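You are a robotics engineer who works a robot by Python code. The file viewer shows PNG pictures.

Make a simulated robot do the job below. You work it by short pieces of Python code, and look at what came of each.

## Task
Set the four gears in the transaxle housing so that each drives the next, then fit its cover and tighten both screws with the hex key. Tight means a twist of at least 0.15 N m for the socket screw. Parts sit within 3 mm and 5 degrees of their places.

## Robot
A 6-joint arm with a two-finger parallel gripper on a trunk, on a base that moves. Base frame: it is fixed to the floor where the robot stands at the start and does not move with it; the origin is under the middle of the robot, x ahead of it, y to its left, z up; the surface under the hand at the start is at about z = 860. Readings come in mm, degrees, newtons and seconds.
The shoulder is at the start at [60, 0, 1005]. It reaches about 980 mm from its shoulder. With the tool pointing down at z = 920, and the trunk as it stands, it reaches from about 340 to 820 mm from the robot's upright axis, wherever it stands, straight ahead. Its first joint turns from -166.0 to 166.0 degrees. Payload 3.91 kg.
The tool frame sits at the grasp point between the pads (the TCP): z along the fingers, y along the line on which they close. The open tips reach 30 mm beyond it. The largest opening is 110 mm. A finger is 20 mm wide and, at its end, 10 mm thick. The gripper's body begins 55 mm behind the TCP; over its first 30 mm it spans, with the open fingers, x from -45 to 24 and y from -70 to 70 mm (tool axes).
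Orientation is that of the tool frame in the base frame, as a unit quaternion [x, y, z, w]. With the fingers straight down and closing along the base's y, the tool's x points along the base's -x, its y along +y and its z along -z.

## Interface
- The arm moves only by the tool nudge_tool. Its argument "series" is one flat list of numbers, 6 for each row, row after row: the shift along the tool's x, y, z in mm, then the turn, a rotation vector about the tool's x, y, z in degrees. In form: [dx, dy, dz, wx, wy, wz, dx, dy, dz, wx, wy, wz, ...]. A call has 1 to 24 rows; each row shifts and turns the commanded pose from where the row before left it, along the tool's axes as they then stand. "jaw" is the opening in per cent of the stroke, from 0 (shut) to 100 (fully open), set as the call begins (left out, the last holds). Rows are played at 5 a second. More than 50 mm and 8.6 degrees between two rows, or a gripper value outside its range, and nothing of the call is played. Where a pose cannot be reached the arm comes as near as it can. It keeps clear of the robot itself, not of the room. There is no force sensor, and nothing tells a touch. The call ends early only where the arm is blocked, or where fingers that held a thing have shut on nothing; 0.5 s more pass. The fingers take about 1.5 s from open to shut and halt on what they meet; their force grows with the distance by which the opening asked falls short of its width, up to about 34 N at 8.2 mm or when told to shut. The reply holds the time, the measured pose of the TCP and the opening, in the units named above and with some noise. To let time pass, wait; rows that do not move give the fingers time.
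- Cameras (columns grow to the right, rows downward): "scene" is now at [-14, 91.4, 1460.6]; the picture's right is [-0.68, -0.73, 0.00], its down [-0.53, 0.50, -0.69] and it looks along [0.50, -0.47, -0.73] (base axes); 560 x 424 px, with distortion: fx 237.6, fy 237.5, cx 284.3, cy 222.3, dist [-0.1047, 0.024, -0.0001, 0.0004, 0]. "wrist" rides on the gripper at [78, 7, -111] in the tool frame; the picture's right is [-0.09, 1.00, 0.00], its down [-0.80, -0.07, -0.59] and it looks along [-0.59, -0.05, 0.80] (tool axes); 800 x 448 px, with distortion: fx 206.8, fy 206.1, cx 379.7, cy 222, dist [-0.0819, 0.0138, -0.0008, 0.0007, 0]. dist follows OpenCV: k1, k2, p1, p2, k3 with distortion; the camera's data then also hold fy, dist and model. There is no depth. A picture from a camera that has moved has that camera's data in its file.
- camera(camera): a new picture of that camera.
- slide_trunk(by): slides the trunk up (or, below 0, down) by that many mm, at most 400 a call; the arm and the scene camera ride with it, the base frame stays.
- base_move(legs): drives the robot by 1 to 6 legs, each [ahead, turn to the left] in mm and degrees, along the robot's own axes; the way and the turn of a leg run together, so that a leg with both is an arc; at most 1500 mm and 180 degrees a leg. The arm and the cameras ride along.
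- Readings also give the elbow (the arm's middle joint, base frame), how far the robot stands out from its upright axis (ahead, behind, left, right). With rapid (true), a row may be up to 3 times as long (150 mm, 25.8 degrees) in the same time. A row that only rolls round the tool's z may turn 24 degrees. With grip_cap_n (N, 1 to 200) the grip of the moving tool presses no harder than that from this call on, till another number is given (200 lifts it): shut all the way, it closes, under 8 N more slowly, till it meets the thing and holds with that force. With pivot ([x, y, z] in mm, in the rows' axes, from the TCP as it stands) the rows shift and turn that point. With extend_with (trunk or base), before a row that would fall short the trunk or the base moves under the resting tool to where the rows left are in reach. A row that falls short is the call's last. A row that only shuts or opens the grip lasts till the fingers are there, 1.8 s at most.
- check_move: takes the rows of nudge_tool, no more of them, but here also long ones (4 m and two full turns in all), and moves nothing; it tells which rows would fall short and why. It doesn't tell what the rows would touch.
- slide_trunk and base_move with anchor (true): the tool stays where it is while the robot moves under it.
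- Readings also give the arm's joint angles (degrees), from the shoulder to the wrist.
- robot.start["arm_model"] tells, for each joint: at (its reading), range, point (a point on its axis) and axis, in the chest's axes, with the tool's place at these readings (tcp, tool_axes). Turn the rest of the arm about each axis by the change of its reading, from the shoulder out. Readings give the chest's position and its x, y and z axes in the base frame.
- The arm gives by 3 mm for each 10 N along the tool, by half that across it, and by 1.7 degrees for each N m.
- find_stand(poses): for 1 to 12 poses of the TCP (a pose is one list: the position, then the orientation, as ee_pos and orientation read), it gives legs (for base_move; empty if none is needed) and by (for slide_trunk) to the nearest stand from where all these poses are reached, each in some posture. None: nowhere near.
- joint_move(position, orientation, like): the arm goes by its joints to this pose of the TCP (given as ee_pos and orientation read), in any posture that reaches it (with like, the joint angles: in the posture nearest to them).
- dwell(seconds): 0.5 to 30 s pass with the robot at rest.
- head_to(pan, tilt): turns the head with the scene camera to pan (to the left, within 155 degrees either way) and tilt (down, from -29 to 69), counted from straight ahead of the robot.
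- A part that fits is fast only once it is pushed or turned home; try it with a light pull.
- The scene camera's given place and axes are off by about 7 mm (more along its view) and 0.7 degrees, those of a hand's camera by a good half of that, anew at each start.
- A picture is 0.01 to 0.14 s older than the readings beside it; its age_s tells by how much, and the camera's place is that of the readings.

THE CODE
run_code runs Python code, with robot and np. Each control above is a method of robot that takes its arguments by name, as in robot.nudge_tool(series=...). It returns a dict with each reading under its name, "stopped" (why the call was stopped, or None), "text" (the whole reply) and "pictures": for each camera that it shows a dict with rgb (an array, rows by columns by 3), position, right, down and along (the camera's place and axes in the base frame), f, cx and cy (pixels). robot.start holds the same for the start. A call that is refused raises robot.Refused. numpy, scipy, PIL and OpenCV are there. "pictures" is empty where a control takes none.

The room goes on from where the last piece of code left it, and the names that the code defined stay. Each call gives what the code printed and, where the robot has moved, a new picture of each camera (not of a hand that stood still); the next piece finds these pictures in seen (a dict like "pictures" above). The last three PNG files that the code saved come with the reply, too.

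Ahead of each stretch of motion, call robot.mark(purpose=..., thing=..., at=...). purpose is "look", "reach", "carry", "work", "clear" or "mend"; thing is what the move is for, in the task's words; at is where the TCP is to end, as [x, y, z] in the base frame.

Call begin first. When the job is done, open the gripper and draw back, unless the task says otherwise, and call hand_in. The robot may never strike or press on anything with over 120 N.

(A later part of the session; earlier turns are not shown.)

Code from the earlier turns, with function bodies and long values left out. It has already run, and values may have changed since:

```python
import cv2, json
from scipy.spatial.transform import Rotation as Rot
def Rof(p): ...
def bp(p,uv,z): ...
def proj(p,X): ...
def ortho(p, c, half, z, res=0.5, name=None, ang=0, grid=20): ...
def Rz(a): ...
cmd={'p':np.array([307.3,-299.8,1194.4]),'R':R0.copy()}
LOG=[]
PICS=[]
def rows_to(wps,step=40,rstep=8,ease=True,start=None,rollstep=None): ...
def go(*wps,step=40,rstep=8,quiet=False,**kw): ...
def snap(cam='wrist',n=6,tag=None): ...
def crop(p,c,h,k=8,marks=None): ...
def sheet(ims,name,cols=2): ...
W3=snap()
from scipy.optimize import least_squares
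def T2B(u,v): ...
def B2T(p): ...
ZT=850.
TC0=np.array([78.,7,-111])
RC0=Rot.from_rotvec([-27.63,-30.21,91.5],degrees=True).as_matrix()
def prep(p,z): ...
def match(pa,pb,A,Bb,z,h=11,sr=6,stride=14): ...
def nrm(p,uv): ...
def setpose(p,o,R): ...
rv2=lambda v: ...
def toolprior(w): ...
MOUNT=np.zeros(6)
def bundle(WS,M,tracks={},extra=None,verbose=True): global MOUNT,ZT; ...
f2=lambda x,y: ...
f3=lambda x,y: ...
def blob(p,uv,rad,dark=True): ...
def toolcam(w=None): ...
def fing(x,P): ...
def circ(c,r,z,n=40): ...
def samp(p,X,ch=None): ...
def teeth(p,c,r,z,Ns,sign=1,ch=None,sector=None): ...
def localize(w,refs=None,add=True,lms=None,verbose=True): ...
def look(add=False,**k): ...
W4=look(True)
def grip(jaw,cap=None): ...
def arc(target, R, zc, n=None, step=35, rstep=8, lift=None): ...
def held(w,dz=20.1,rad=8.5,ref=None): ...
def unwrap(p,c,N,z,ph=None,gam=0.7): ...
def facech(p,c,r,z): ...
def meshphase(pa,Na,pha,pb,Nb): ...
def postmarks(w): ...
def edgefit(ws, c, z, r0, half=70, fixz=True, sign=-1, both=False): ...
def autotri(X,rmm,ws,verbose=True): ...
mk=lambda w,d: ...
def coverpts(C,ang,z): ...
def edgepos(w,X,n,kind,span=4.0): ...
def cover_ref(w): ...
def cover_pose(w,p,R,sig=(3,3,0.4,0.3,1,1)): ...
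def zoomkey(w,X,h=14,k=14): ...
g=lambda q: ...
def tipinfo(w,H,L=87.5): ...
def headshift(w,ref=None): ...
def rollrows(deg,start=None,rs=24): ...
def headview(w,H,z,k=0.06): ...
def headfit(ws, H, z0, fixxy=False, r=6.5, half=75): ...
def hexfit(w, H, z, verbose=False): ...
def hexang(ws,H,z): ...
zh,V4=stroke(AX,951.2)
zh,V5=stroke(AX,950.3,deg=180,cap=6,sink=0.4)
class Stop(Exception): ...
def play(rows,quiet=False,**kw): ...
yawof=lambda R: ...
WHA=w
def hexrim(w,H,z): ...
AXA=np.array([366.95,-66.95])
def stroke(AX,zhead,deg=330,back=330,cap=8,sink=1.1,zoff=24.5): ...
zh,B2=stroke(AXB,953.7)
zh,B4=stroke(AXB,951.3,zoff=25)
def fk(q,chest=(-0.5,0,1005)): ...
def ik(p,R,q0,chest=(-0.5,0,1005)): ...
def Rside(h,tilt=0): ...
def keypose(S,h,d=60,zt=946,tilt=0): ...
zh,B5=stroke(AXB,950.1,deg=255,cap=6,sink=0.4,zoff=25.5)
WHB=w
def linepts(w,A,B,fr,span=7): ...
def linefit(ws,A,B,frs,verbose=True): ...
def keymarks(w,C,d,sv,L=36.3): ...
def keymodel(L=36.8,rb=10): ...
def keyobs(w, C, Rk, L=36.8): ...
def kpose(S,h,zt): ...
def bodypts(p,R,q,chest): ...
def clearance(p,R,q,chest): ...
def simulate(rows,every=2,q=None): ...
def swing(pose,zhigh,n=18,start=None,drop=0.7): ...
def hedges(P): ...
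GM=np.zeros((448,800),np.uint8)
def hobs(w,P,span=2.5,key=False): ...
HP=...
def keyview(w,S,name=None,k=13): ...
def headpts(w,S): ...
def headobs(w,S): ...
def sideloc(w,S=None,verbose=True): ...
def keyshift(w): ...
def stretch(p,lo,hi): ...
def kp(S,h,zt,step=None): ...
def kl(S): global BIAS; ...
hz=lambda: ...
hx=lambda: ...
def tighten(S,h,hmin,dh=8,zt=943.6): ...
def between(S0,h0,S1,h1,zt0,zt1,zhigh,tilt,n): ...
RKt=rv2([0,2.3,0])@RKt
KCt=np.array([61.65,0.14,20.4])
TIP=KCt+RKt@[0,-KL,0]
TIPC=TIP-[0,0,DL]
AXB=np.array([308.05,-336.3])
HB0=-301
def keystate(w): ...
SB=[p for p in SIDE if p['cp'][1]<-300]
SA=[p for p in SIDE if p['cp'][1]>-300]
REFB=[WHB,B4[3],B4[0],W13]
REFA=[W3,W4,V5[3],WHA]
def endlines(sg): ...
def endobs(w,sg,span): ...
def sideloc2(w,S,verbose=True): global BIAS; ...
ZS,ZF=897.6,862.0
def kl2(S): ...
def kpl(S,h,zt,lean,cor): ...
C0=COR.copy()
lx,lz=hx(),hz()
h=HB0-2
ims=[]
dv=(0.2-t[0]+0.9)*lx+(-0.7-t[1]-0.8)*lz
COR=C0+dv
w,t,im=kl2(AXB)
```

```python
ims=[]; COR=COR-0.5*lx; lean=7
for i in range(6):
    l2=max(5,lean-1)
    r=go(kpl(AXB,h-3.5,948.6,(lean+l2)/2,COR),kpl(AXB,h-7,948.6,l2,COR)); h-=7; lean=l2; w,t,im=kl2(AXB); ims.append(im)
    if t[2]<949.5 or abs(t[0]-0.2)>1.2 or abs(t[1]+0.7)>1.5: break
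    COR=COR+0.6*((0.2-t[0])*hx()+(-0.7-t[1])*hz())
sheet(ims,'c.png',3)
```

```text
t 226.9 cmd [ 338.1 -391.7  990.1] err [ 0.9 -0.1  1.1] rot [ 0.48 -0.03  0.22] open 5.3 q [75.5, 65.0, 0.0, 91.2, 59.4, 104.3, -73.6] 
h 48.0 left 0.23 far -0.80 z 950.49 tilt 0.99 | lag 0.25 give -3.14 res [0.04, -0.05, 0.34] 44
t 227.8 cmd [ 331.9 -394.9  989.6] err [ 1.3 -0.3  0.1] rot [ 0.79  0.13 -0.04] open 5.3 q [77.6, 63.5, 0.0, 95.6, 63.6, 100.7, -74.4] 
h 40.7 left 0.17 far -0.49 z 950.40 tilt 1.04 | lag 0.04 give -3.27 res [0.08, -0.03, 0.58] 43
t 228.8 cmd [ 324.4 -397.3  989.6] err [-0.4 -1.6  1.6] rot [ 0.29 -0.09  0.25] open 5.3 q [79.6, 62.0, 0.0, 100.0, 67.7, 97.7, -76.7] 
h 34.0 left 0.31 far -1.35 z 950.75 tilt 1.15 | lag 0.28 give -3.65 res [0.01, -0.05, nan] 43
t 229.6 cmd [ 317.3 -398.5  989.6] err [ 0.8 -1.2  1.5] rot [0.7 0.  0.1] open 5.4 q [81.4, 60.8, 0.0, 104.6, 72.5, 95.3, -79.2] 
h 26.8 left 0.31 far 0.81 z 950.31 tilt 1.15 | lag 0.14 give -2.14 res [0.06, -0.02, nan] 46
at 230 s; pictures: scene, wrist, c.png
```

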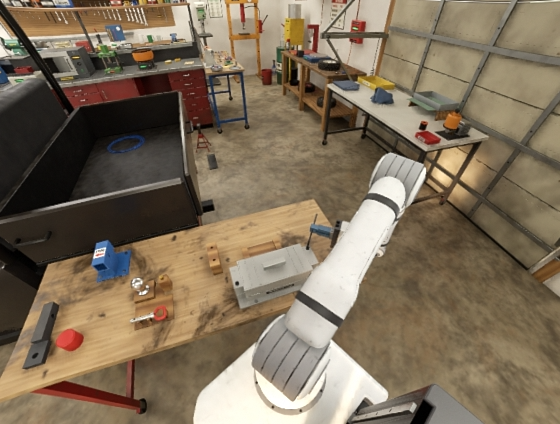

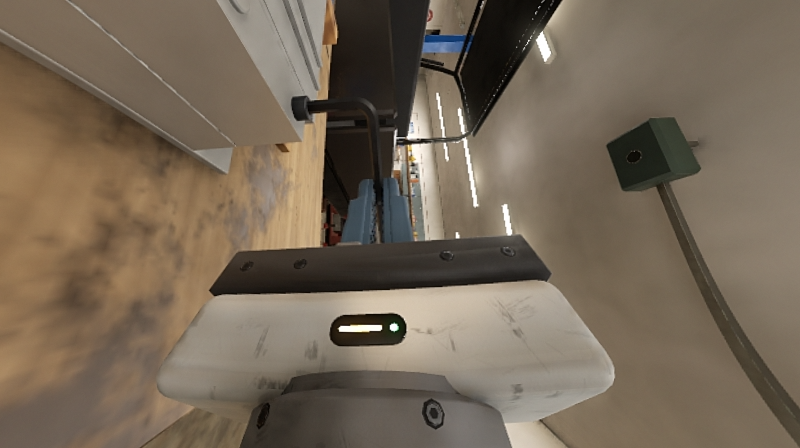

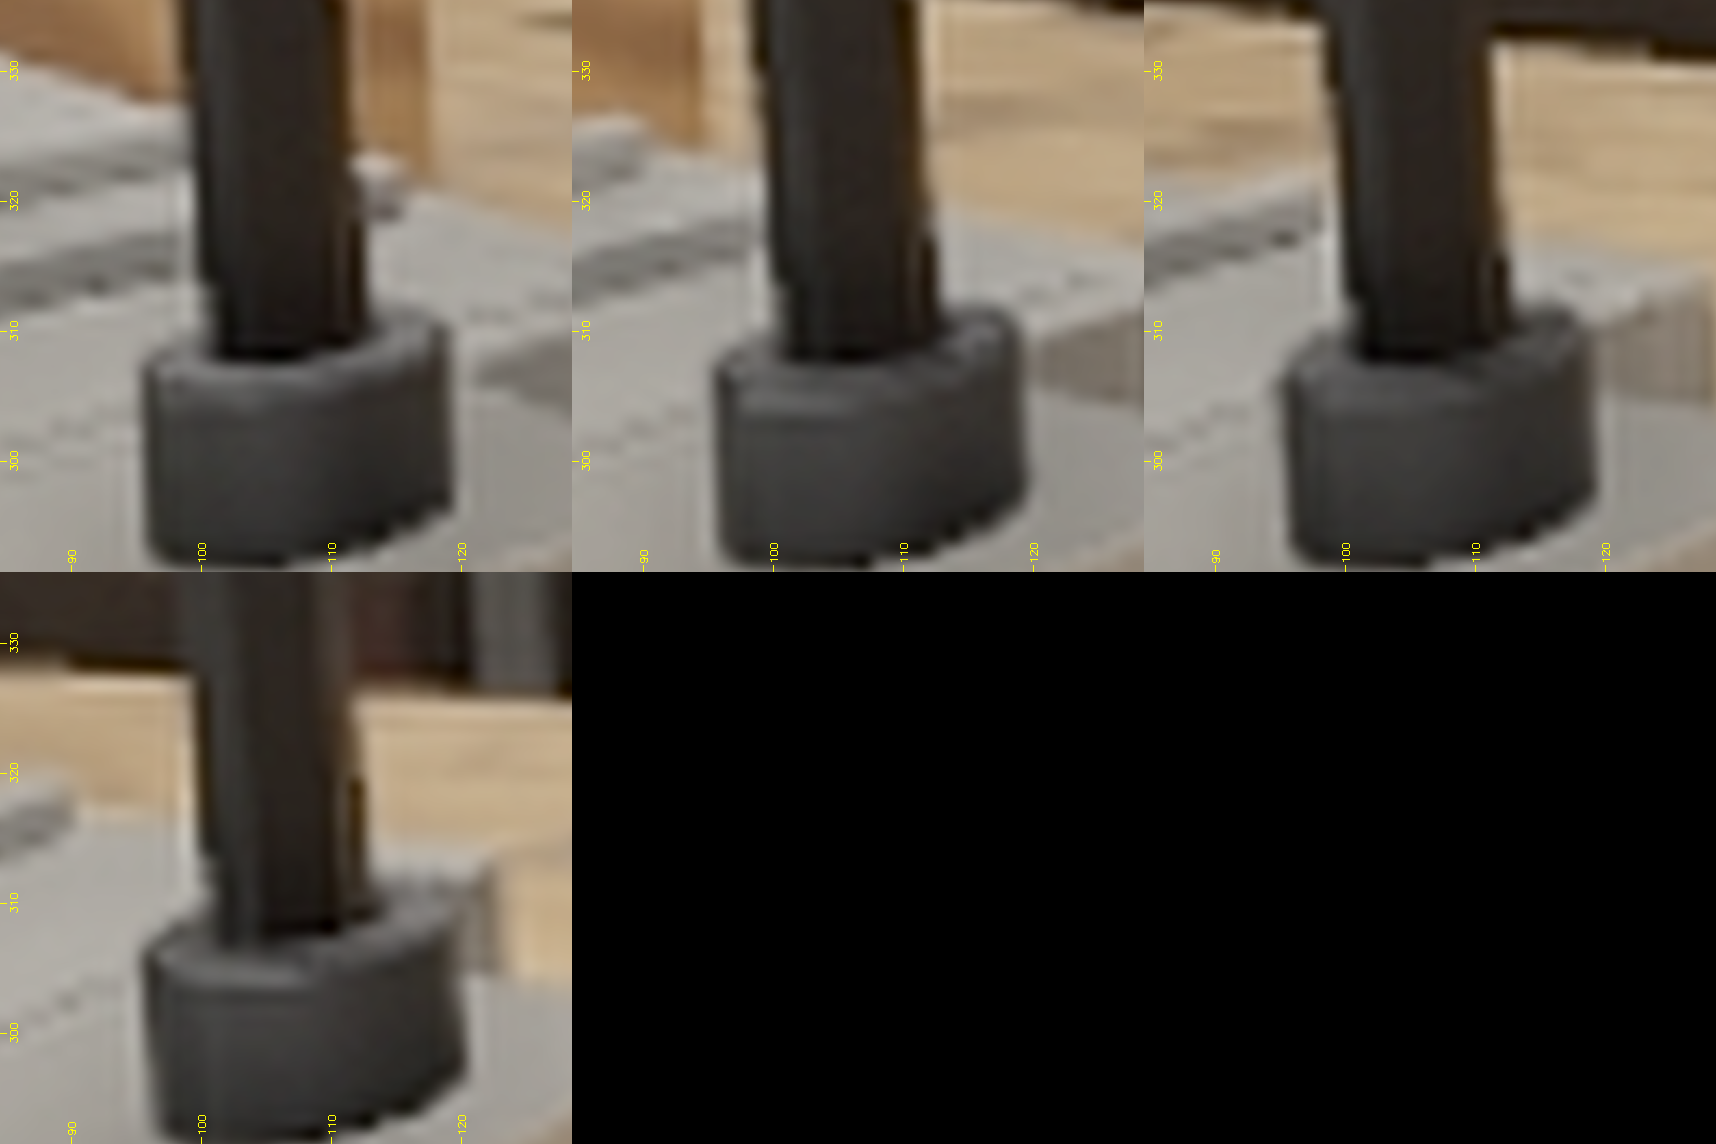

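```python
def patch(w,c,half,res=0.6):
    im=ortho(w,c,half,ZT,res,grid=0).astype(np.float32).mean(2); lg=np.log(im+5); return cv2.GaussianBlur(lg,(0,0),1.8)-cv2.GaussianBlur(lg,(0,0),8),im.min()
def seen_ok(w,c,half):
    X=np.array([[c[0]+a*half,c[1]+b*half,ZT] for a in(-1,0,1) for b in(-1,0,1)]); uv=proj(w,X); cc=(X-w['position'])@Rof(w)
    if (cc[:,2]<5).any() or (np.hypot(cc[:,0],cc[:,1])>2.3*cc[:,2]).any() or (uv<2).any() or (uv[:,0]>797).any() or (uv[:,1]>445).any(): return False
    if GM[uv[:,1].astype(int),uv[:,0].astype(int)].any(): return False
    R=Rz(HP[2]); o=(w['position']-np.r_[HP[:2],0])@R; Y=(X-np.r_[HP[:2],0])@R
    for lo,hi in (([-120,-61,850],[120,61,943]),([-149,-43,850],[149,43,943]),([-150,-79,850],[150,79,864])):
        d=Y-o; t1=(np.array(lo)-o)/d; t2=(np.array(hi)-o)/d; tn=np.minimum(t1,t2).max(1); tf=np.maximum(t1,t2).min(1)
        if ((tn<tf)&(tn<1)&(tf>0)).any(): return False
    return True
def tablepts(w,refs,sg):
    out=[]
    for u in np.arange(300,560,14):
        for v in (np.arange(115,260,14) if sg>0 else np.arange(-340,-135,14)):
            if sg>0 and u>455: continue
            c=T2B(u,v)
            if not seen_ok(w,c,12): continue
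            A,_=patch(w,c,12.6); ds=[]
            for q in refs:
                if not seen_ok(q,c,12): continue
                T=patch(q,c,12.6)[0][6:-6,6:-6]; cc=cv2.matchTemplate(A,T,cv2.TM_CCOEFF_NORMED); i,j=np.unravel_index(cc.argmax(),cc.shape)
                if cc[i,j]<0.85 or min(i,j)<1 or max(i,j)>11: continue
                gg=np.array([cc[i+1,j]-cc[i-1,j],cc[i,j+1]-cc[i,j-1]])/2; hxy=(cc[i+1,j+1]+cc[i-1,j-1]-cc[i+1,j-1]-cc[i-1,j+1])/4
                H=-np.array([[cc[i+1,j]+cc[i-1,j]-2*cc[i,j],hxy],[hxy,cc[i,j+1]+cc[i,j-1]-2*cc[i,j]]])
                if np.linalg.eigvalsh(H)[0]>0.01: ds.append(-(np.linalg.solve(H,gg)+[i-6,j-6])*0.6)
            if ds: out.append((np.r_[c,ZT],proj(w,np.r_[c+np.mean(ds,0),ZT])))
    return np.array([o[0] for o in out]),np.array([o[1] for o in out])
def sideloc3(w,S):
    sg=1 if S[1]>-200 else -1; t2=sideloc2(w,S,False); TX,TU=tablepts(w,REFA if sg>0 else REFB,sg)
    p,R=toolprior(w); tc=TC0+MOUNT[:3]; Rc=rv2(MOUNT[3:])@RC0; d=np.r_[w['tp']-p,Rot.from_matrix(w['tR']@R.T).as_rotvec(degrees=True)]
    def put(d):
        Rt=rv2(d[3:])@R; pt=p+d[:3]; setpose(w,pt+Rt@tc,Rt@Rc); w['tp'],w['tR']=pt,Rt
    o=endobs(w,sg,2); k=o[3]==0; hd=headobs(w,S); XX,UU,NN=[np.vstack([o[i][k],hd[i][:8]]) for i in range(3)]; wt=np.r_[np.ones(k.sum()),[3]*8]
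    rob=lambda e:np.sign(e)*np.sqrt(2*np.log1p(e*e/2))
    def f(d):
        put(d); return np.r_[wt*rob(((proj(w,XX)-UU)*NN).sum(1)/0.3),rob((bp(w,TU,ZT)-TX)[:,:2].ravel()/0.35),d[3:]/0.04]
    d=least_squares(f,d).x; put(d); e=(bp(w,TU,ZT)-TX)[:,:2]; w['er']=Rot.from_matrix(w['tR']@w['cR'].T).as_rotvec(degrees=True)
    tilt,dx=keystate(w); tip=w['tp']+w['tR']@(TIP+[dx,0.25+tilt*61.7,0]); q=tip-np.r_[S[:2],0]; t=np.array([q[:2]@w['tR'][:2,0],q[:2]@w['tR'][:2,2],tip[2]])
    print('h %.1f left %.2f far %.2f z %.2f tilt %.2f | lag %.2f give %.2f | edges-only far %.2f'%(np.degrees(np.arctan2(w['tR'][1,2],w['tR'][0,2])),*t,np.degrees(tilt),w['er'][2],(w['tp']-w['cp'])[:2]@w['cR'][:2,2],t2[1]),len(TX),np.median(e,0).round(2))
    return t
REFB=[WHB,B4[3],B4[0],B5[0],B2[0]]; REFA=[W3,W4,V5[3],WHA,V4[0]]
SB=[p for p in PICS if p['cam']=='wrist' and 'er' in p and p['cp'][1]<-300]
for i in (8,10,11,12,16): sideloc3(SA[i],AXA)
print()
for i in (3,9,10,14,15,16,17,18,19,20): sideloc3(SB[i],AXB)
sheet([np.rot90(crop(stretch(q,0,110),(340,125),48,5)) for q in (SB[2],SB[14],SB[16],SB[18],SB[19],SB[20])],'k.png',3)
```

```text
h -103.2 left 1.13 far -4.35 z 951.02 tilt 0.86 | lag -0.30 give -3.29 | edges-only far -4.95 3 [-0.17  0.23]
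h -103.0 left 0.40 far -2.56 z 948.81 tilt 0.68 | lag -0.07 give -2.47 | edges-only far -2.99 3 [-0.06  0.34]
h -103.0 left 0.46 far -2.57 z 946.33 tilt 0.90 | lag -0.08 give -2.46 | edges-only far -3.03 3 [-0.23  0.24]
h -110.9 left 0.49 far -2.59 z 946.35 tilt 1.04 | lag -0.03 give -2.48 | edges-only far -3.15 3 [0.27 0.47]
h -120.0 left 0.14 far 0.17 z 946.83 tilt 0.11 | lag -0.15 give -0.63 | edges-only far -1.19 4 [-0.51  0.23]

h 56.9 left -0.21 far 1.02 z 950.41 tilt 0.46 | lag 0.04 give -3.47 | edges-only far 0.97 39 [ 0.07 -0.  ]
h 56.9 left 1.06 far -0.17 z 950.67 tilt 0.37 | lag 0.11 give -3.90 | edges-only far -0.27 38 [ 0.06 -0.03]
h 52.4 left 0.49 far 1.29 z 950.35 tilt 0.68 | lag 0.40 give -3.41 | edges-only far 1.20 43 [0.14 0.02]
h 52.0 left -0.90 far 0.22 z 950.57 tilt 0.82 | lag 0.04 give -2.63 | edges-only far 0.23 44 [ 0.06 -0.01]
h 54.8 left -0.90 far -0.98 z 950.75 tilt 1.08 | lag 0.04 give -3.82 | edges-only far -0.91 43 [ 0.08 -0.09]
h 54.7 left 0.16 far -0.56 z 950.44 tilt 1.04 | lag -0.03 give -2.99 | edges-only far -0.71 43 [0.08 0.01]
h 47.9 left 0.24 far -0.89 z 950.46 tilt 0.99 | lag 0.23 give -3.23 | edges-only far -0.80 44 [0.04 0.  ]
h 40.7 left 0.17 far -0.59 z 950.44 tilt 1.04 | lag 0.03 give -3.37 | edges-only far -0.49 47 [-0.01  0.03]
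h 34.0 left 0.28 far -1.14 z 950.56 tilt 1.15 | lag 0.24 give -3.42 | edges-only far -1.35 47 [0.08 0.04]
h 26.8 left 0.34 far 0.63 z 950.31 tilt 1.15 | lag 0.11 give -2.34 | edges-only far 0.81 42 [0.09 0.  ]
at 230 s; pictures: k.png
```

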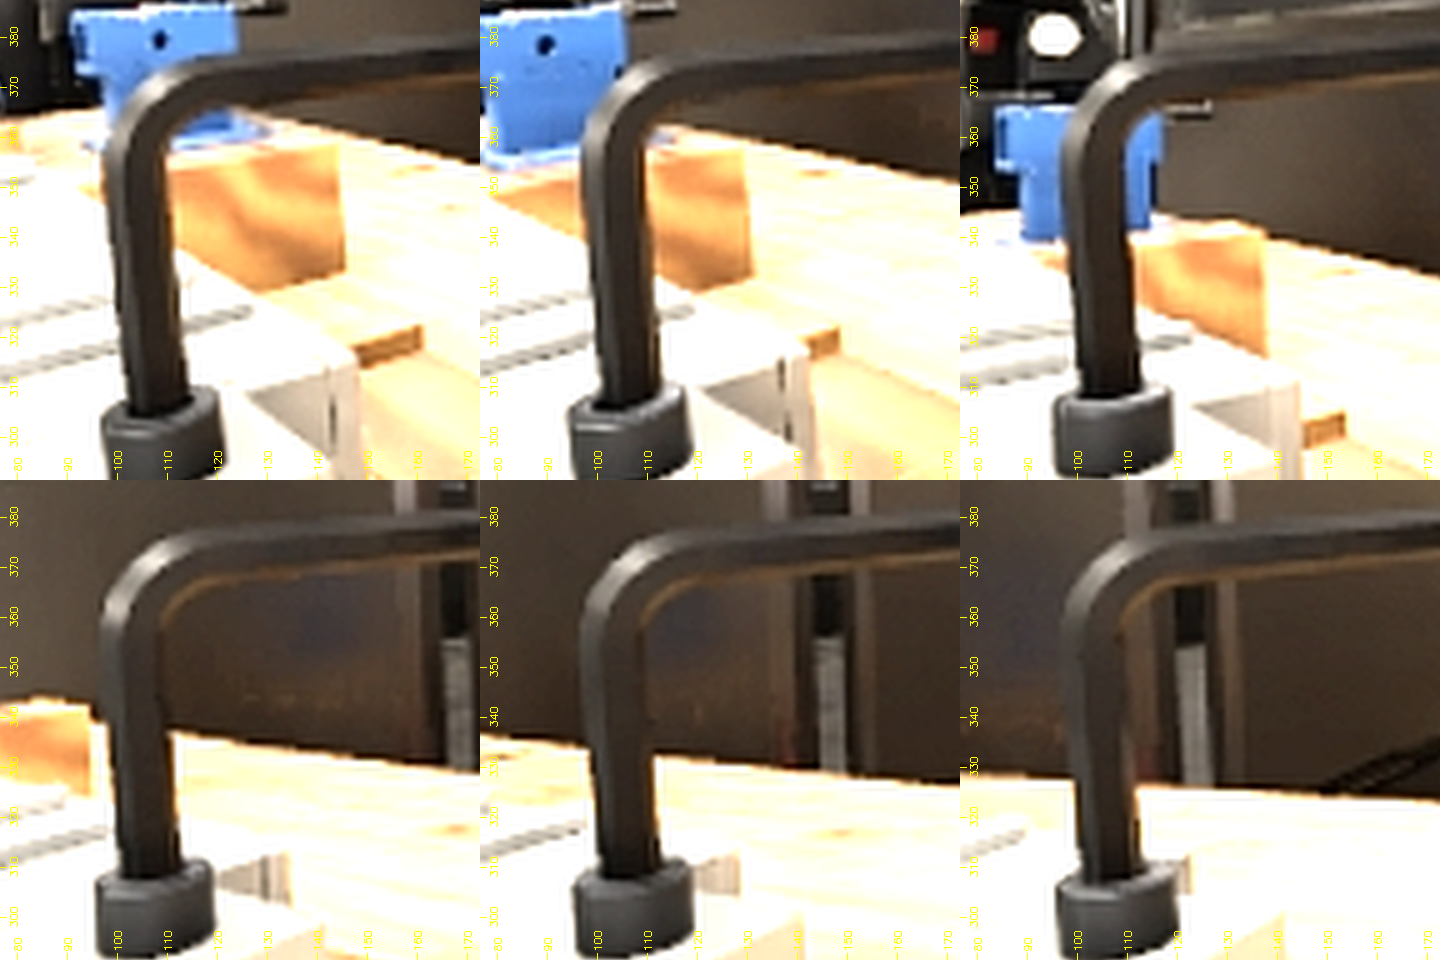

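```python
w=snap(); t=sideloc3(w,AXB)
from PIL import Image
Image.fromarray(np.ascontiguousarray(np.rot90(g(w)['rgb'] if isinstance(g(w),dict) else g(w)))).resize((448*2,800*2)).save('a.png')
im=np.ascontiguousarray(np.rot90(crop(g(w),proj(w,np.r_[AXB[:2],953]),30,14)))
Image.fromarray(im).save('b.png')
sc=robot.camera(camera='scene')['pictures']['scene']
Image.fromarray(sc['rgb']).resize((1120,848)).save('c.png')
```

```text
h 26.8 left 0.34 far 0.62 z 950.31 tilt 1.15 | lag 0.11 give -2.34 | edges-only far 0.81 42 [0.09 0.01]
at 230 s; pictures: a.png, b.png, c.png
```

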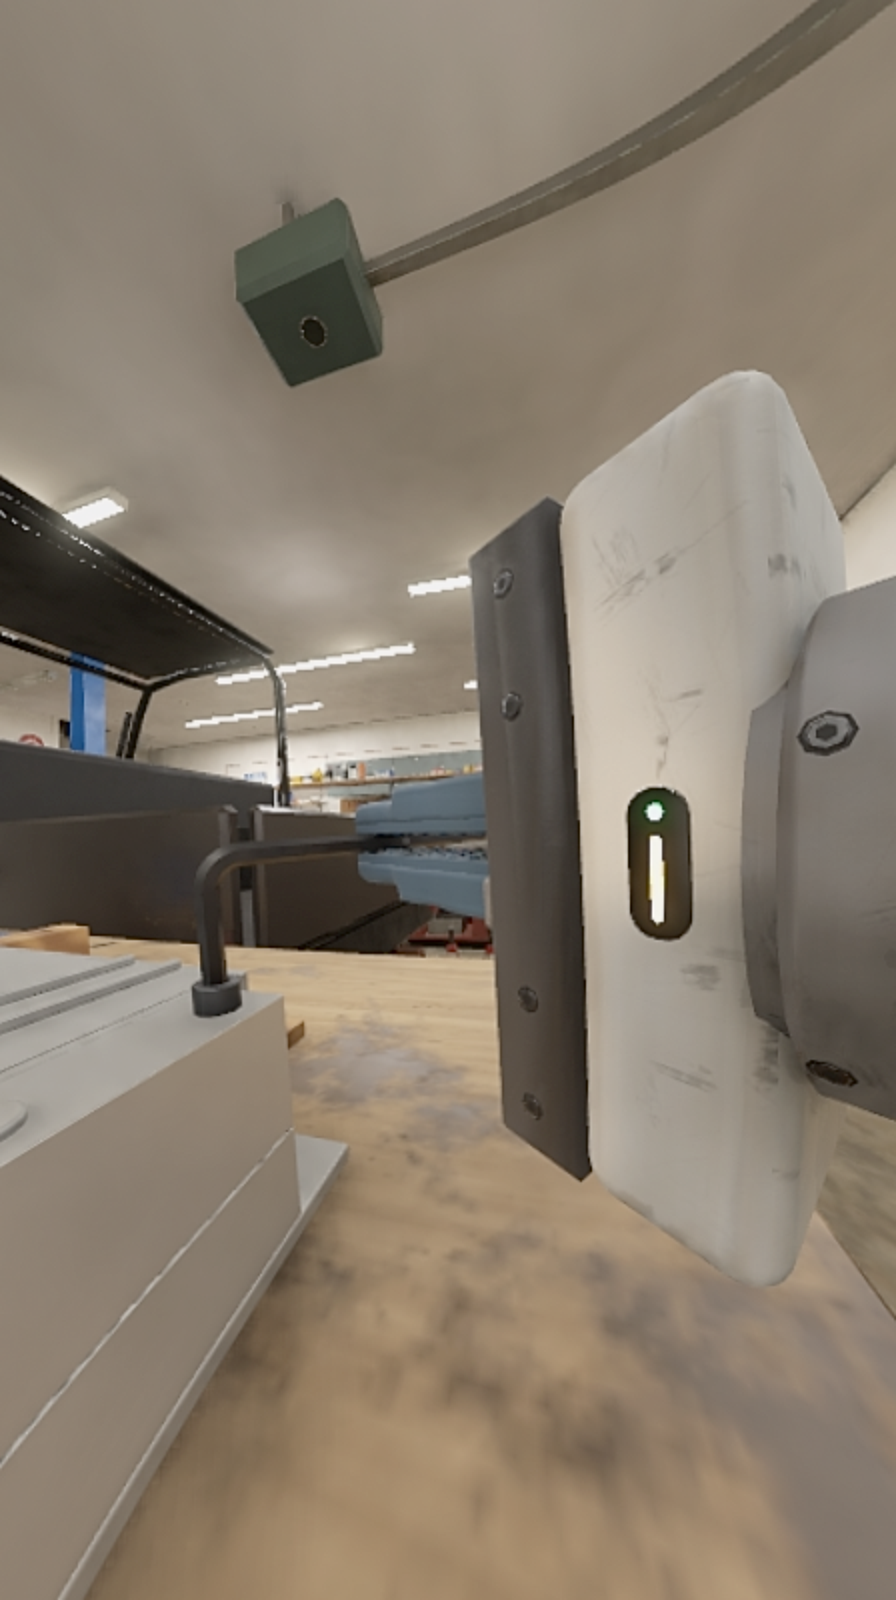

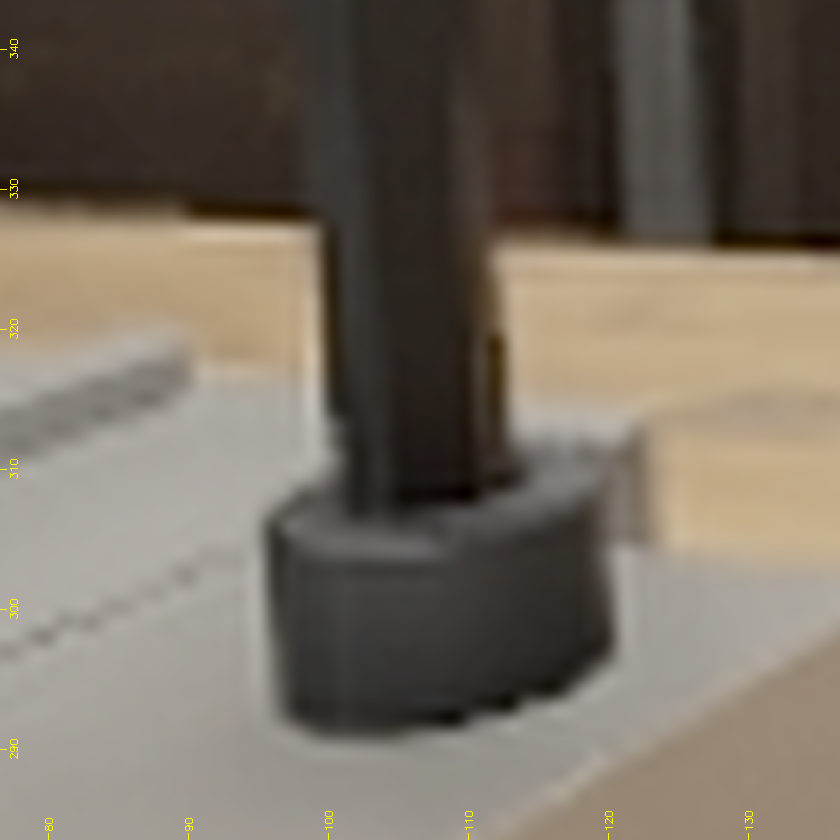

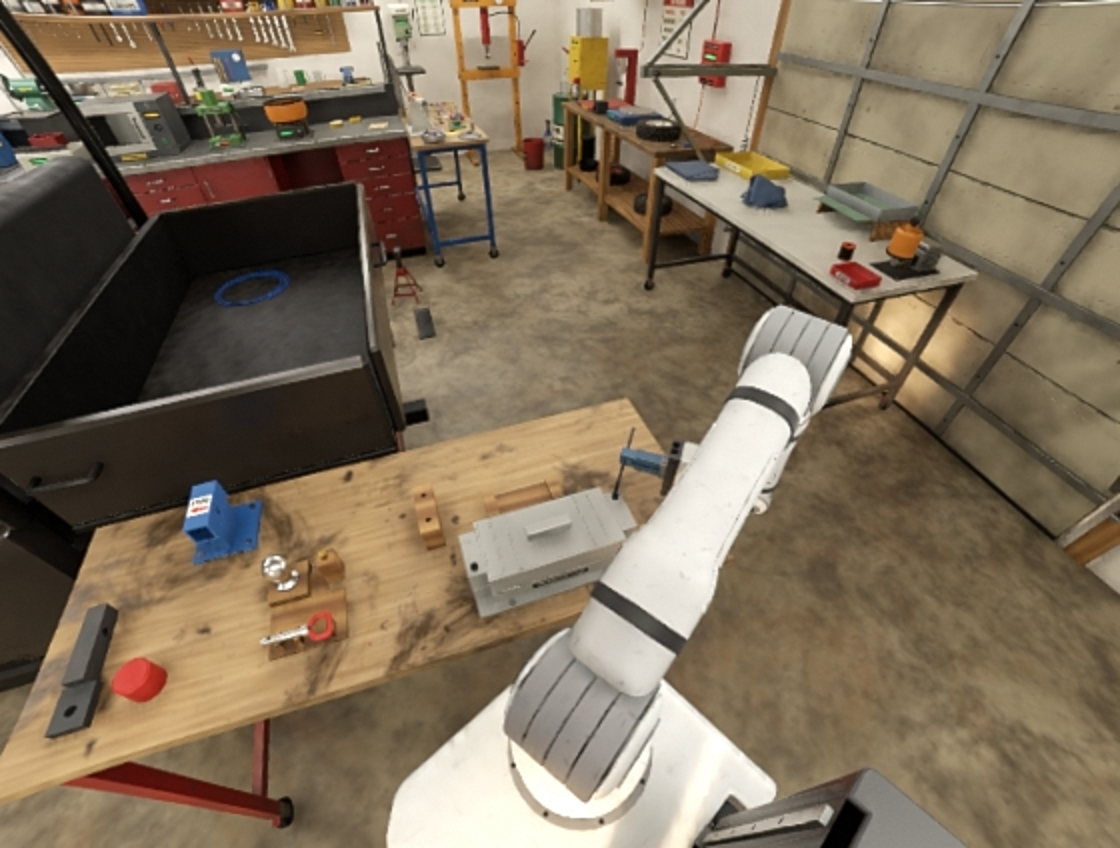

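```python
def kpl(S,h,zt,lean,cor,a=60):
    R0_=Rside(h); L=np.cos(np.radians(a))*R0_[:,0]-np.sin(np.radians(a))*R0_[:,2]; R=rv2(np.cross([0,0,1.],L)*lean)@R0_@RKt.T
    return np.r_[S[:2],zt]-R@TIPC+cor,R
def kl3(S):
    w=snap(); t=sideloc3(w,S); return w,t,np.ascontiguousarray(np.rot90(crop(g(w),proj(w,np.r_[S[:2],953]),22,13)))
print(np.abs(kpl(AXB,-331,948.6,5,COR,41.3)[0]-cmd['p']).max())
for w_ in PICS[-22:]:
    if w_['cam']=='wrist' and 'tp' in w_:
        tipc=w_['cp']+w_['cR']@TIPC; tipm=w_['tp']+w_['tR']@TIP
        print(np.degrees(np.arctan2(w_['cR'][1,2],w_['cR'][0,2])).round(0),(tipc-np.r_[AXB[:2],0]).round(2),(tipm-np.r_[AXB[:2],0]).round(2))
C1=COR+np.array([0.3,-0.9,0])
wps=[kpl(AXB,-331-28*t,948.6,5+3*t,COR+(C1-COR)*t,41.3+18.7*t) for t in np.linspace(0,1,7)[1:]]
rows=rows_to(wps,40,8); print(len(rows)); simulate(rows,1)
print(robot.check_move(series=[float(x) for r_ in rows for x in r_[0]])['text'])
```

```text
0.006426668011044967
57.0 [  0.8   1.8 957.7] [ -0.46  -0.58 956.71]
57.0 [  1.51   2.89 952.2 ] [ -0.2    1.36 950.49]
57.0 [  2.22   2.24 952.2 ] [  0.52   0.69 950.39]
57.0 [  2.06   1.99 949.2 ] [  0.9    0.59 949.66]
57.0 [  1.73   1.49 952.6 ] [  0.41  -0.34 950.12]
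57.0 [  1.73   1.49 952.4 ] [  1.    -0.15 950.27]
57.0 [  1.16   1.98 952.4 ] [  0.55   0.57 951.1 ]
57.0 [  0.95   1.82 952.4 ] [  0.45   0.59 951.09]
57.0 [  0.72   1.57 952.4 ] [ -0.22  -0.27 950.92]
57.0 [  0.97   1.94 950.2 ] [ -0.86   0.31 950.02]
52.0 [  2.48   2.2  950.1 ] [  0.66   1.06 949.36]
52.0 [  2.5    1.54 950.1 ] [  0.61   0.96 949.51]
52.0 [  2.55   0.88 950.1 ] [  0.69   0.98 949.46]
52.0 [  2.59   0.21 950.1 ] [  0.59   0.88 949.53]
52.0 [  2.65  -0.47 950.1 ] [  1.16  -0.7  949.44]
55.0 [  2.65  -0.47 949.9 ] [  0.8   -1.71 949.4 ]
55.0 [  0.68   0.32 949.7 ] [  0.15  -0.74 949.14]
48.0 [  1.08   0.01 949.5 ] [ -0.27  -0.92 949.19]
41.0 [  1.13   0.04 949.5 ] [ -0.11  -0.75 949.11]
34.0 [  1.02  -0.03 949.5 ] [ -0.67  -1.02 949.12]
27.0 [  1.38   0.14 949.5 ] [  0.76  -0.08 948.86]
27.0 [  1.38   0.14 949.5 ] [  0.75  -0.08 948.87]
6
0 [ 312. -399.  990.] [ 83.  60.   0. 108.  76.  94. -82.] margin 21 clear (5, 'housing', 27) tipz 950
1 [ 306. -399.  989.] [ 84.  60.   0. 111.  79.  93. -85.] margin 22 clear (5, 'housing', 27) tipz 950
2 [ 301. -399.  989.] [ 85.  60.   0. 113.  83.  93. -87.] margin 22 clear (5, 'housing', 27) tipz 950
3 [ 296. -398.  989.] [ 86.  59.   0. 116.  86.  93. -90.] margin 22 clear (5, 'housing', 27) tipz 950
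4 [ 290. -397.  989.] [ 86.  59.   0. 119.  90.  93. -93.] margin 22 clear (5, 'housing', 27) tipz 950
5 [ 285. -396.  988.] [ 87.  60.   0. 122.  94.  94. -95.] margin 21 clear (5, 'housing', 27) tipz 950
every row is in reach
at 230 s; pictures: scene, wrist
```

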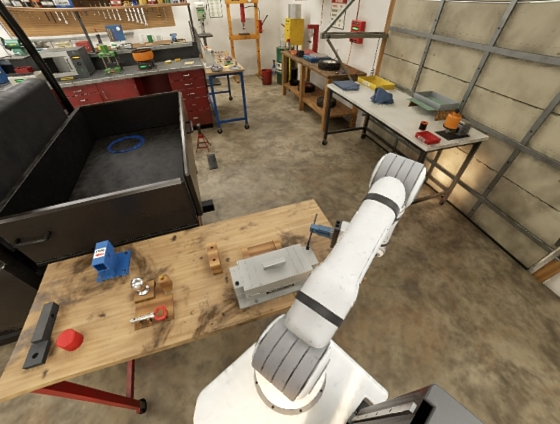

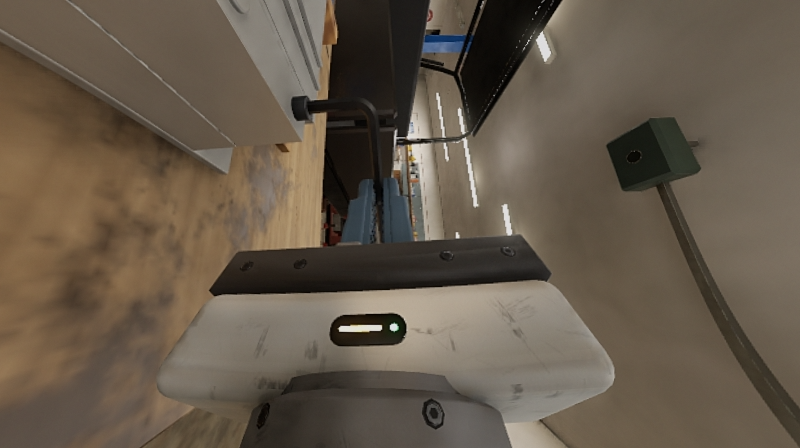

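```python
C1=COR+np.array([0.5,-1.0,0])
wps=[kpl(AXB,-331-28*t,948.6,5+3*t,COR+(C1-COR)*t,41.3+18.7*t) for t in np.linspace(0,1,7)[1:]]
robot.mark(purpose='work',thing='second screw',at=[float(x) for x in wps[-1][0]])
r=go(*wps); COR=C1; h=-359; lean=8
w,t,im=kl3(AXB); sheet([im],'c.png',1)
```

```text
t 231.2 cmd [ 285.2 -395.8  988.4] err [ 0.3 -0.4  0.9] rot [ 0.51 -0.45  0.08] open 5.3 q [86.9, 59.5, 0.0, 121.7, 94.0, 94.5, -94.6] 
h -1.0 left -0.22 far 1.49 z 949.45 tilt 0.37 | lag 0.23 give -1.98 | edges-only far 1.01 37 [-0.04  0.12]
at 231 s; pictures: scene, wrist, c.png
```

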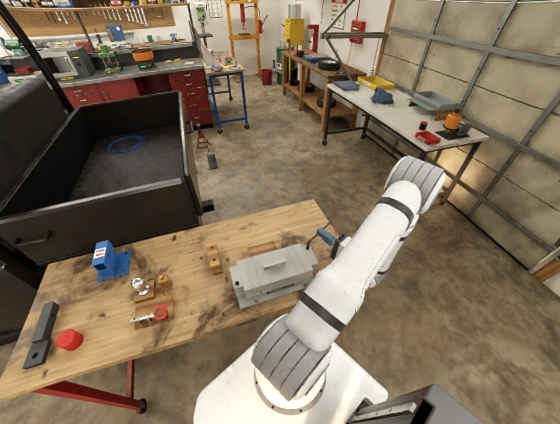

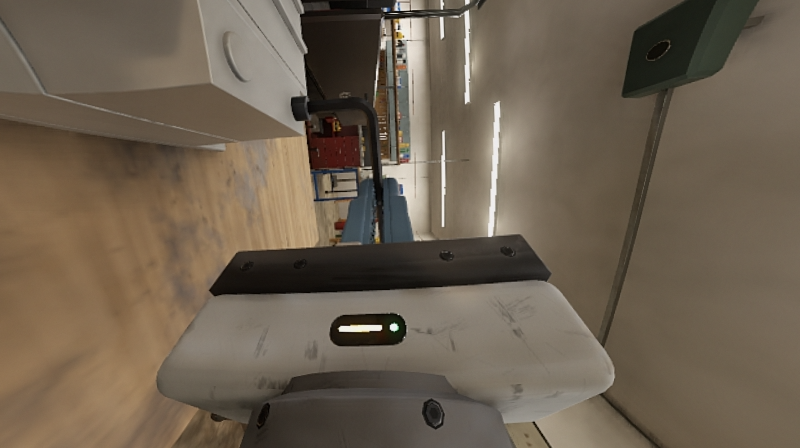

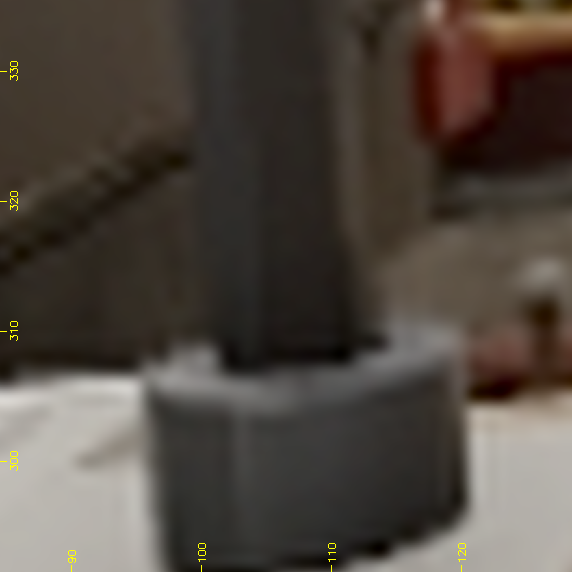

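```python
C1=COR+np.array([-2.6,0.8,0])
r=go(*[kpl(AXB,h,948.6-0.4*t_,8,COR+(C1-COR)*t_) for t_ in np.linspace(0,1,5)[1:]]); COR=C1
w1,t1,im1=kl3(AXB); sheet([im,im1],'c.png',2)
```

```text
t 232.4 cmd [ 282.6 -395.   988. ] err [ 0.5 -0.7  1.5] rot [ 0.45 -0.51  0.14] open 5.3 q [87.3, 59.7, 0.0, 121.7, 93.6, 94.6, -94.8] 
h -1.0 left -0.37 far -1.37 z 948.66 tilt 0.15 | lag 0.23 give -2.33 | edges-only far -1.78 39 [0.01 0.06]
at 232 s; pictures: scene, wrist, c.png
```

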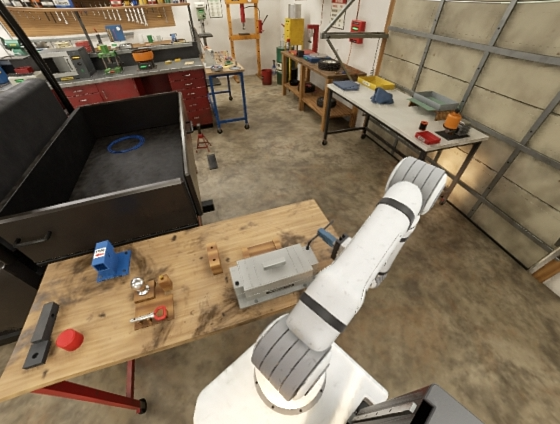

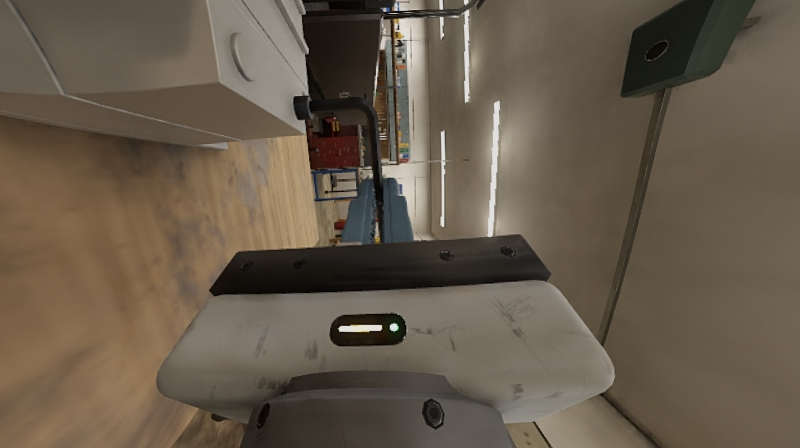

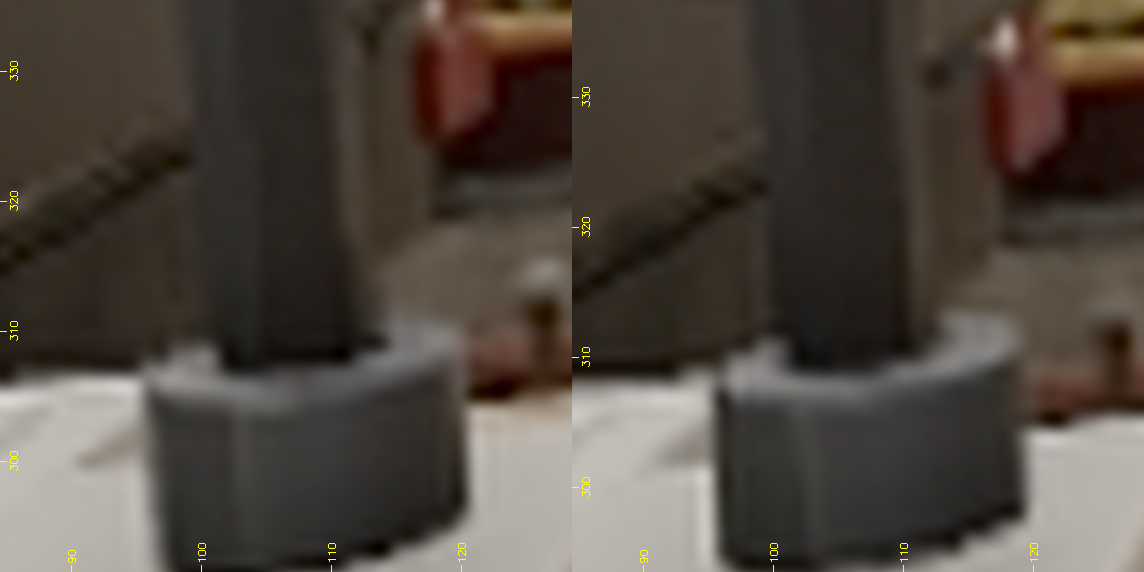

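```python
w0_=[q for q in PICS if q['cam']=='wrist'][-3]
ims=[np.ascontiguousarray(np.rot90(crop(g(q),(345,135),60,6))) for q in (w0_,w,w1)]
sheet(ims,'a.png',3)
for q in (w0_,w,w1): keyobs(q,KCt,RKt)
d=(w1['rgb'].astype(float)-w['rgb'].astype(float))*6+128
Image.fromarray(np.ascontiguousarray(np.rot90(crop({'rgb':d.clip(0,255).astype(np.uint8)},(345,135),60,8)))).save('b.png')
```

```text
long mid [-3.48  2.18 -0.34 -0.12 -0.18  0.02  0.28 -0.06  0.26] w 3.4
short mid [-4.72 -4.68 -3.94  2.06  0.48  0.38  0.52  0.54] w 6.46 end 36.6
long mid [ 2.1   1.12  2.    2.08  2.54  0.04 -0.42 -0.24 -0.14] w 7.6
short mid [ 4.78  4.64  0.14 -5.   -6.06 -3.98 -0.34  0.22] w 1.98 end 36.64
long mid [ 2.1   2.4   0.04  2.22  2.66  0.12  0.84 -0.26 -0.14] w 6.68
short mid [ 4.9   4.74  0.88 -1.36 -6.   -3.86  1.1   6.32] w 0.92 end 35.44
at 232 s; pictures: b.png
```

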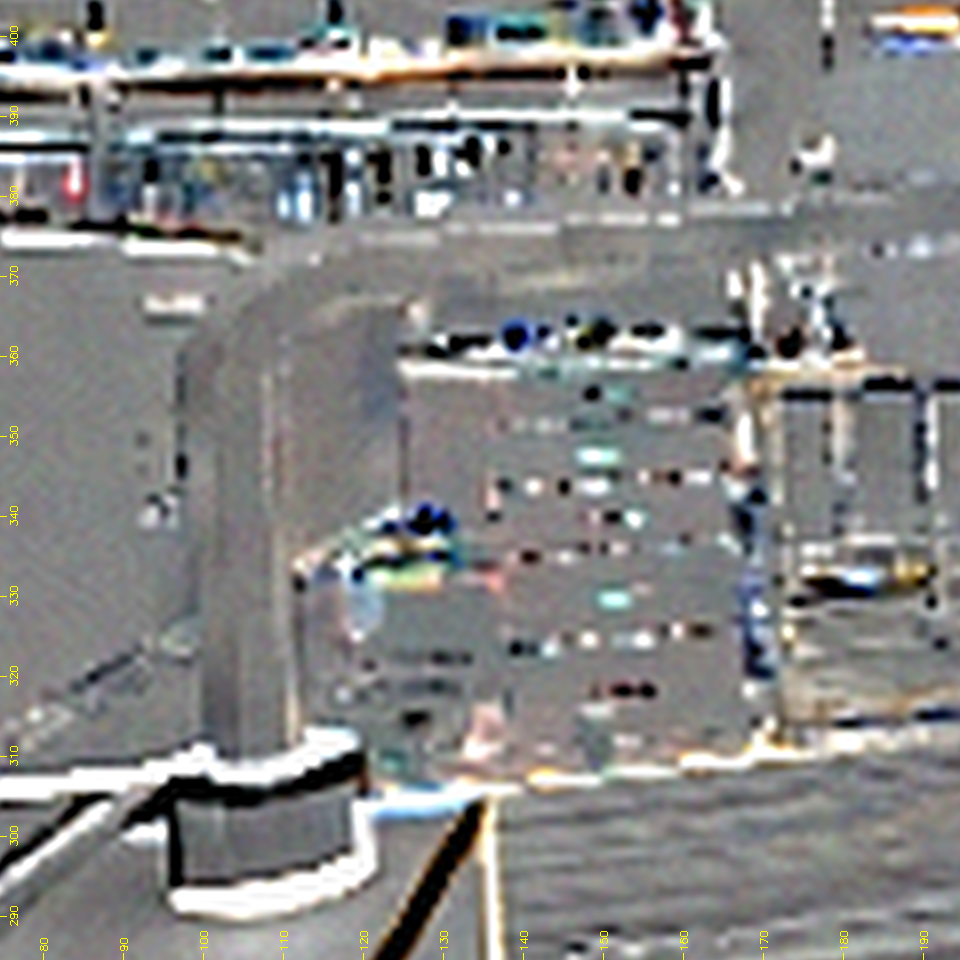

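```python
r=go(*[kpl(AXB,h,948.2-2.4*t_,8*(1-t_),COR+np.array([0.3,0,0])*t_) for t_ in np.linspace(0,1,7)[1:]]); COR=COR+np.array([0.3,0,0]); lean=0
w2,t2,im2=kl3(AXB); sheet([im1,im2],'c.png',2)
```

```text
t 233.9 cmd [ 287.6 -397.6  984.2] err [-1.7 -1.   0.4] rot [ 0.73 -0.5   0.16] open 5.6 q [86.9, 56.3, 0.0, 122.9, 94.0, 87.4, -88.6] 
h -0.9 left 0.52 far -2.36 z 949.86 tilt 2.27 | lag 0.23 give -3.74 | edges-only far -2.50 44 [-0.05  0.09]
at 234 s; pictures: scene, wrist, c.png
```

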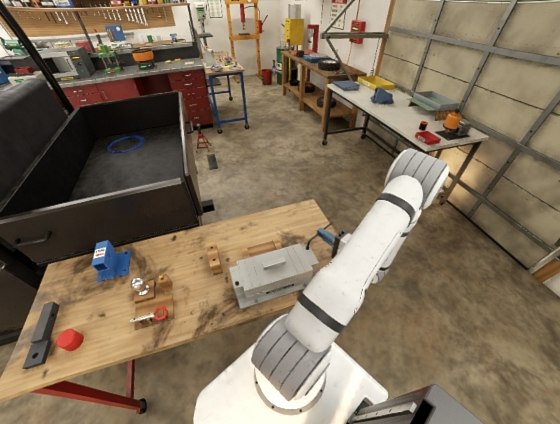

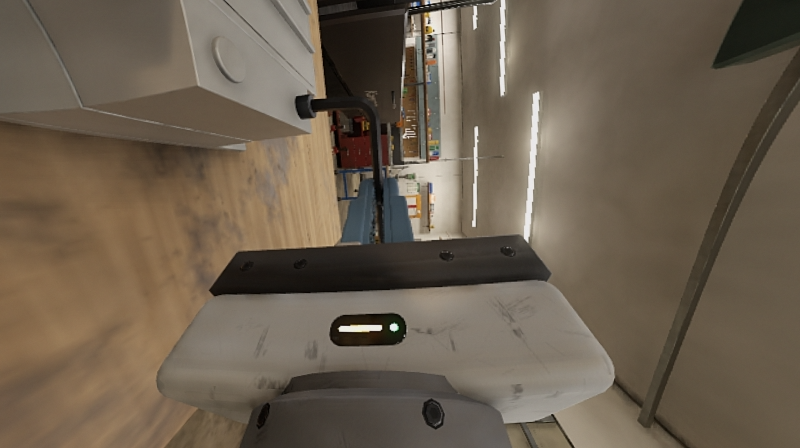

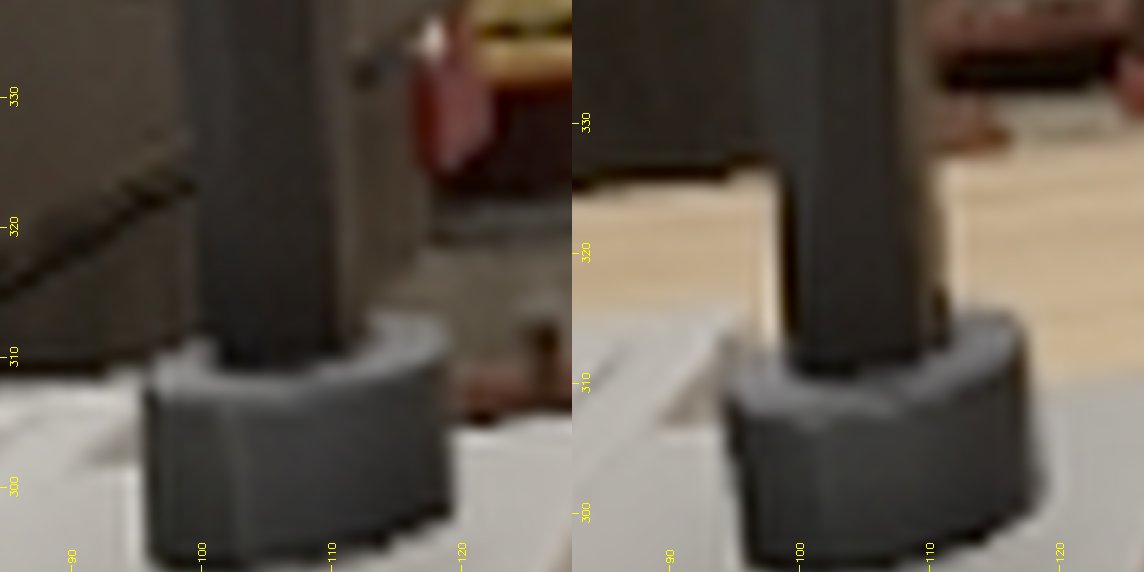

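```python
L_=[(i,q) for i,q in enumerate(PICS) if q['cam']=='wrist' and abs(q['cR'][2,1])>0.9]
for i,q in L_:
    tipc=q['cp']+q['cR']@TIPC
    print(i,np.degrees(np.arctan2(q['cR'][1,2],q['cR'][0,2])).round(0),tipc.round(1), None if q['log'] is None else {k:v for k,v in q['log'].items() if k in('t','open')})
print(LOG[-1])
```

```text
105 -85.0 [366.6 -62.9 957.2] {'t': 196.7}
106 -85.0 [366.3 -63.8 952.9] {'t': 197.4}
107 -85.0 [366.4 -64.  953. ] {'t': 197.7}
108 -85.0 [366.4 -64.  948.9] {'t': 198.6}
109 -91.0 [366.9 -64.  948.7] {'t': 199.4}
110 -97.0 [367.3 -64.  948.7] {'t': 200.2}
111 -103.0 [367.7 -64.1 948.7] {'t': 200.9}
112 -109.0 [368.1 -64.2 948.7] {'t': 201.7}
113 -103.0 [366.7 -63.8 949. ] {'t': 202.4}
114 -103.0 [366.5 -64.9 952.4] {'t': 203.1}
115 -103.0 [366.5 -64.9 948.9] {'t': 204.2}
116 -103.0 [366.5 -64.9 944.7] {'t': 205.1}
117 -111.0 [366.8 -65.  945. ] {'t': 205.9}
118 -119.0 [367.1 -65.2 945. ] {'t': 206.8}
119 -123.0 [367.3 -65.3 945. ] {'t': 207.5}
120 -125.0 [367.4 -65.3 945. ] {'t': 208.3}
121 -120.0 [366.7 -65.9 948.4] {'t': 209.2}
122 -120.0 [366.7 -65.9 957.4] {'t': 210.1}
123 57.0 [ 308.8 -334.5  957.7] {'t': 215.4}
124 57.0 [ 309.6 -333.4  952.2] {'t': 216.3}
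125 57.0 [ 310.3 -334.1  952.2] {'t': 216.8}
126 57.0 [ 310.1 -334.3  949.2] {'t': 217.8}
127 57.0 [ 309.8 -334.8  952.6] {'t': 218.3}
128 57.0 [ 309.8 -334.8  952.4] {'t': 219.4}
129 57.0 [ 309.2 -334.3  952.4] {'t': 219.8}
130 57.0 [ 309.  -334.5  952.4] {'t': 220.1}
131 57.0 [ 308.8 -334.7  952.4] {'t': 220.6}
132 57.0 [ 309.  -334.4  950.2] {'t': 221.4}
133 52.0 [ 310.5 -334.1  950.1] {'t': 222.5}
134 52.0 [ 310.6 -334.8  950.1] {'t': 222.9}
135 52.0 [ 310.6 -335.4  950.1] {'t': 223.2}
136 52.0 [ 310.6 -336.1  950.1] {'t': 223.5}
137 52.0 [ 310.7 -336.8  950.1] {'t': 224.1}
138 55.0 [ 310.7 -336.8  949.9] {'t': 225.0}
139 55.0 [ 308.7 -336.   949.7] {'t': 226.1}
140 48.0 [ 309.1 -336.3  949.5] {'t': 226.9}
141 41.0 [ 309.2 -336.3  949.5] {'t': 227.8}
142 34.0 [ 309.1 -336.3  949.5] {'t': 228.8}
143 27.0 [ 309.4 -336.2  949.5] {'t': 229.6}
144 27.0 [ 309.4 -336.2  949.5] {'t': 229.6}
145 -1.0 [ 309.9 -337.2  949.5] {'t': 231.2}
146 -1.0 [ 307.3 -336.4  949.1] {'t': 232.4}
147 -1.0 [ 307.6 -336.4  946.7] {'t': 233.9}
{'t': 233.9, 'cp': array([ 287.55485222, -397.60129069,  984.22720647]), 'cR': array([[ 0.02105181,  0.0526268 ,  0.99839233],
       [ 0.99977759,  0.00015414, -0.02108914],
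       [-0.00126374,  0.99861424, -0.05261185]]), 'p': array([ 285.9, -398.6,  984.6]), 'R': array([[ 0.01827154,  0.04390939,  0.99886842],
       [ 0.99976567, -0.01240134, -0.0177428 ],
       [ 0.01160823,  0.99895854, -0.04412569]]), 'q': [86.9, 56.3, 0.0, 122.9, 94.0, 87.4, -88.6], 'o': 5.6, 'chest': [-0.0, 0.3, 1174.2]}
at 234 s; pictures: none, as the robot has not moved
```

```python
def zoom(q,lo=15,hi=120,c=(309,107),hh=15,k=15,lab=''):
    im=np.ascontiguousarray(np.rot90(crop(stretch(q,lo,hi),c,hh,k))); cv2.putText(im,str(lab),(40,25),0,0.7,(255,0,0),2); return im
sheet([zoom(PICS[i],lab=i) for i in (113,114,115,116,121,144,145,146,147)],'a.png',3)
sheet([zoom(PICS[i],c=(298,107),lab=i) for i in (105,122,123)],'b.png',3)
sheet([zoom(PICS[i],lab=i) for i in (126,128,130,131,132,133,137,138,139)],'c.png',3)
```

```text
at 234 s; pictures: a.png, b.png, c.png
```

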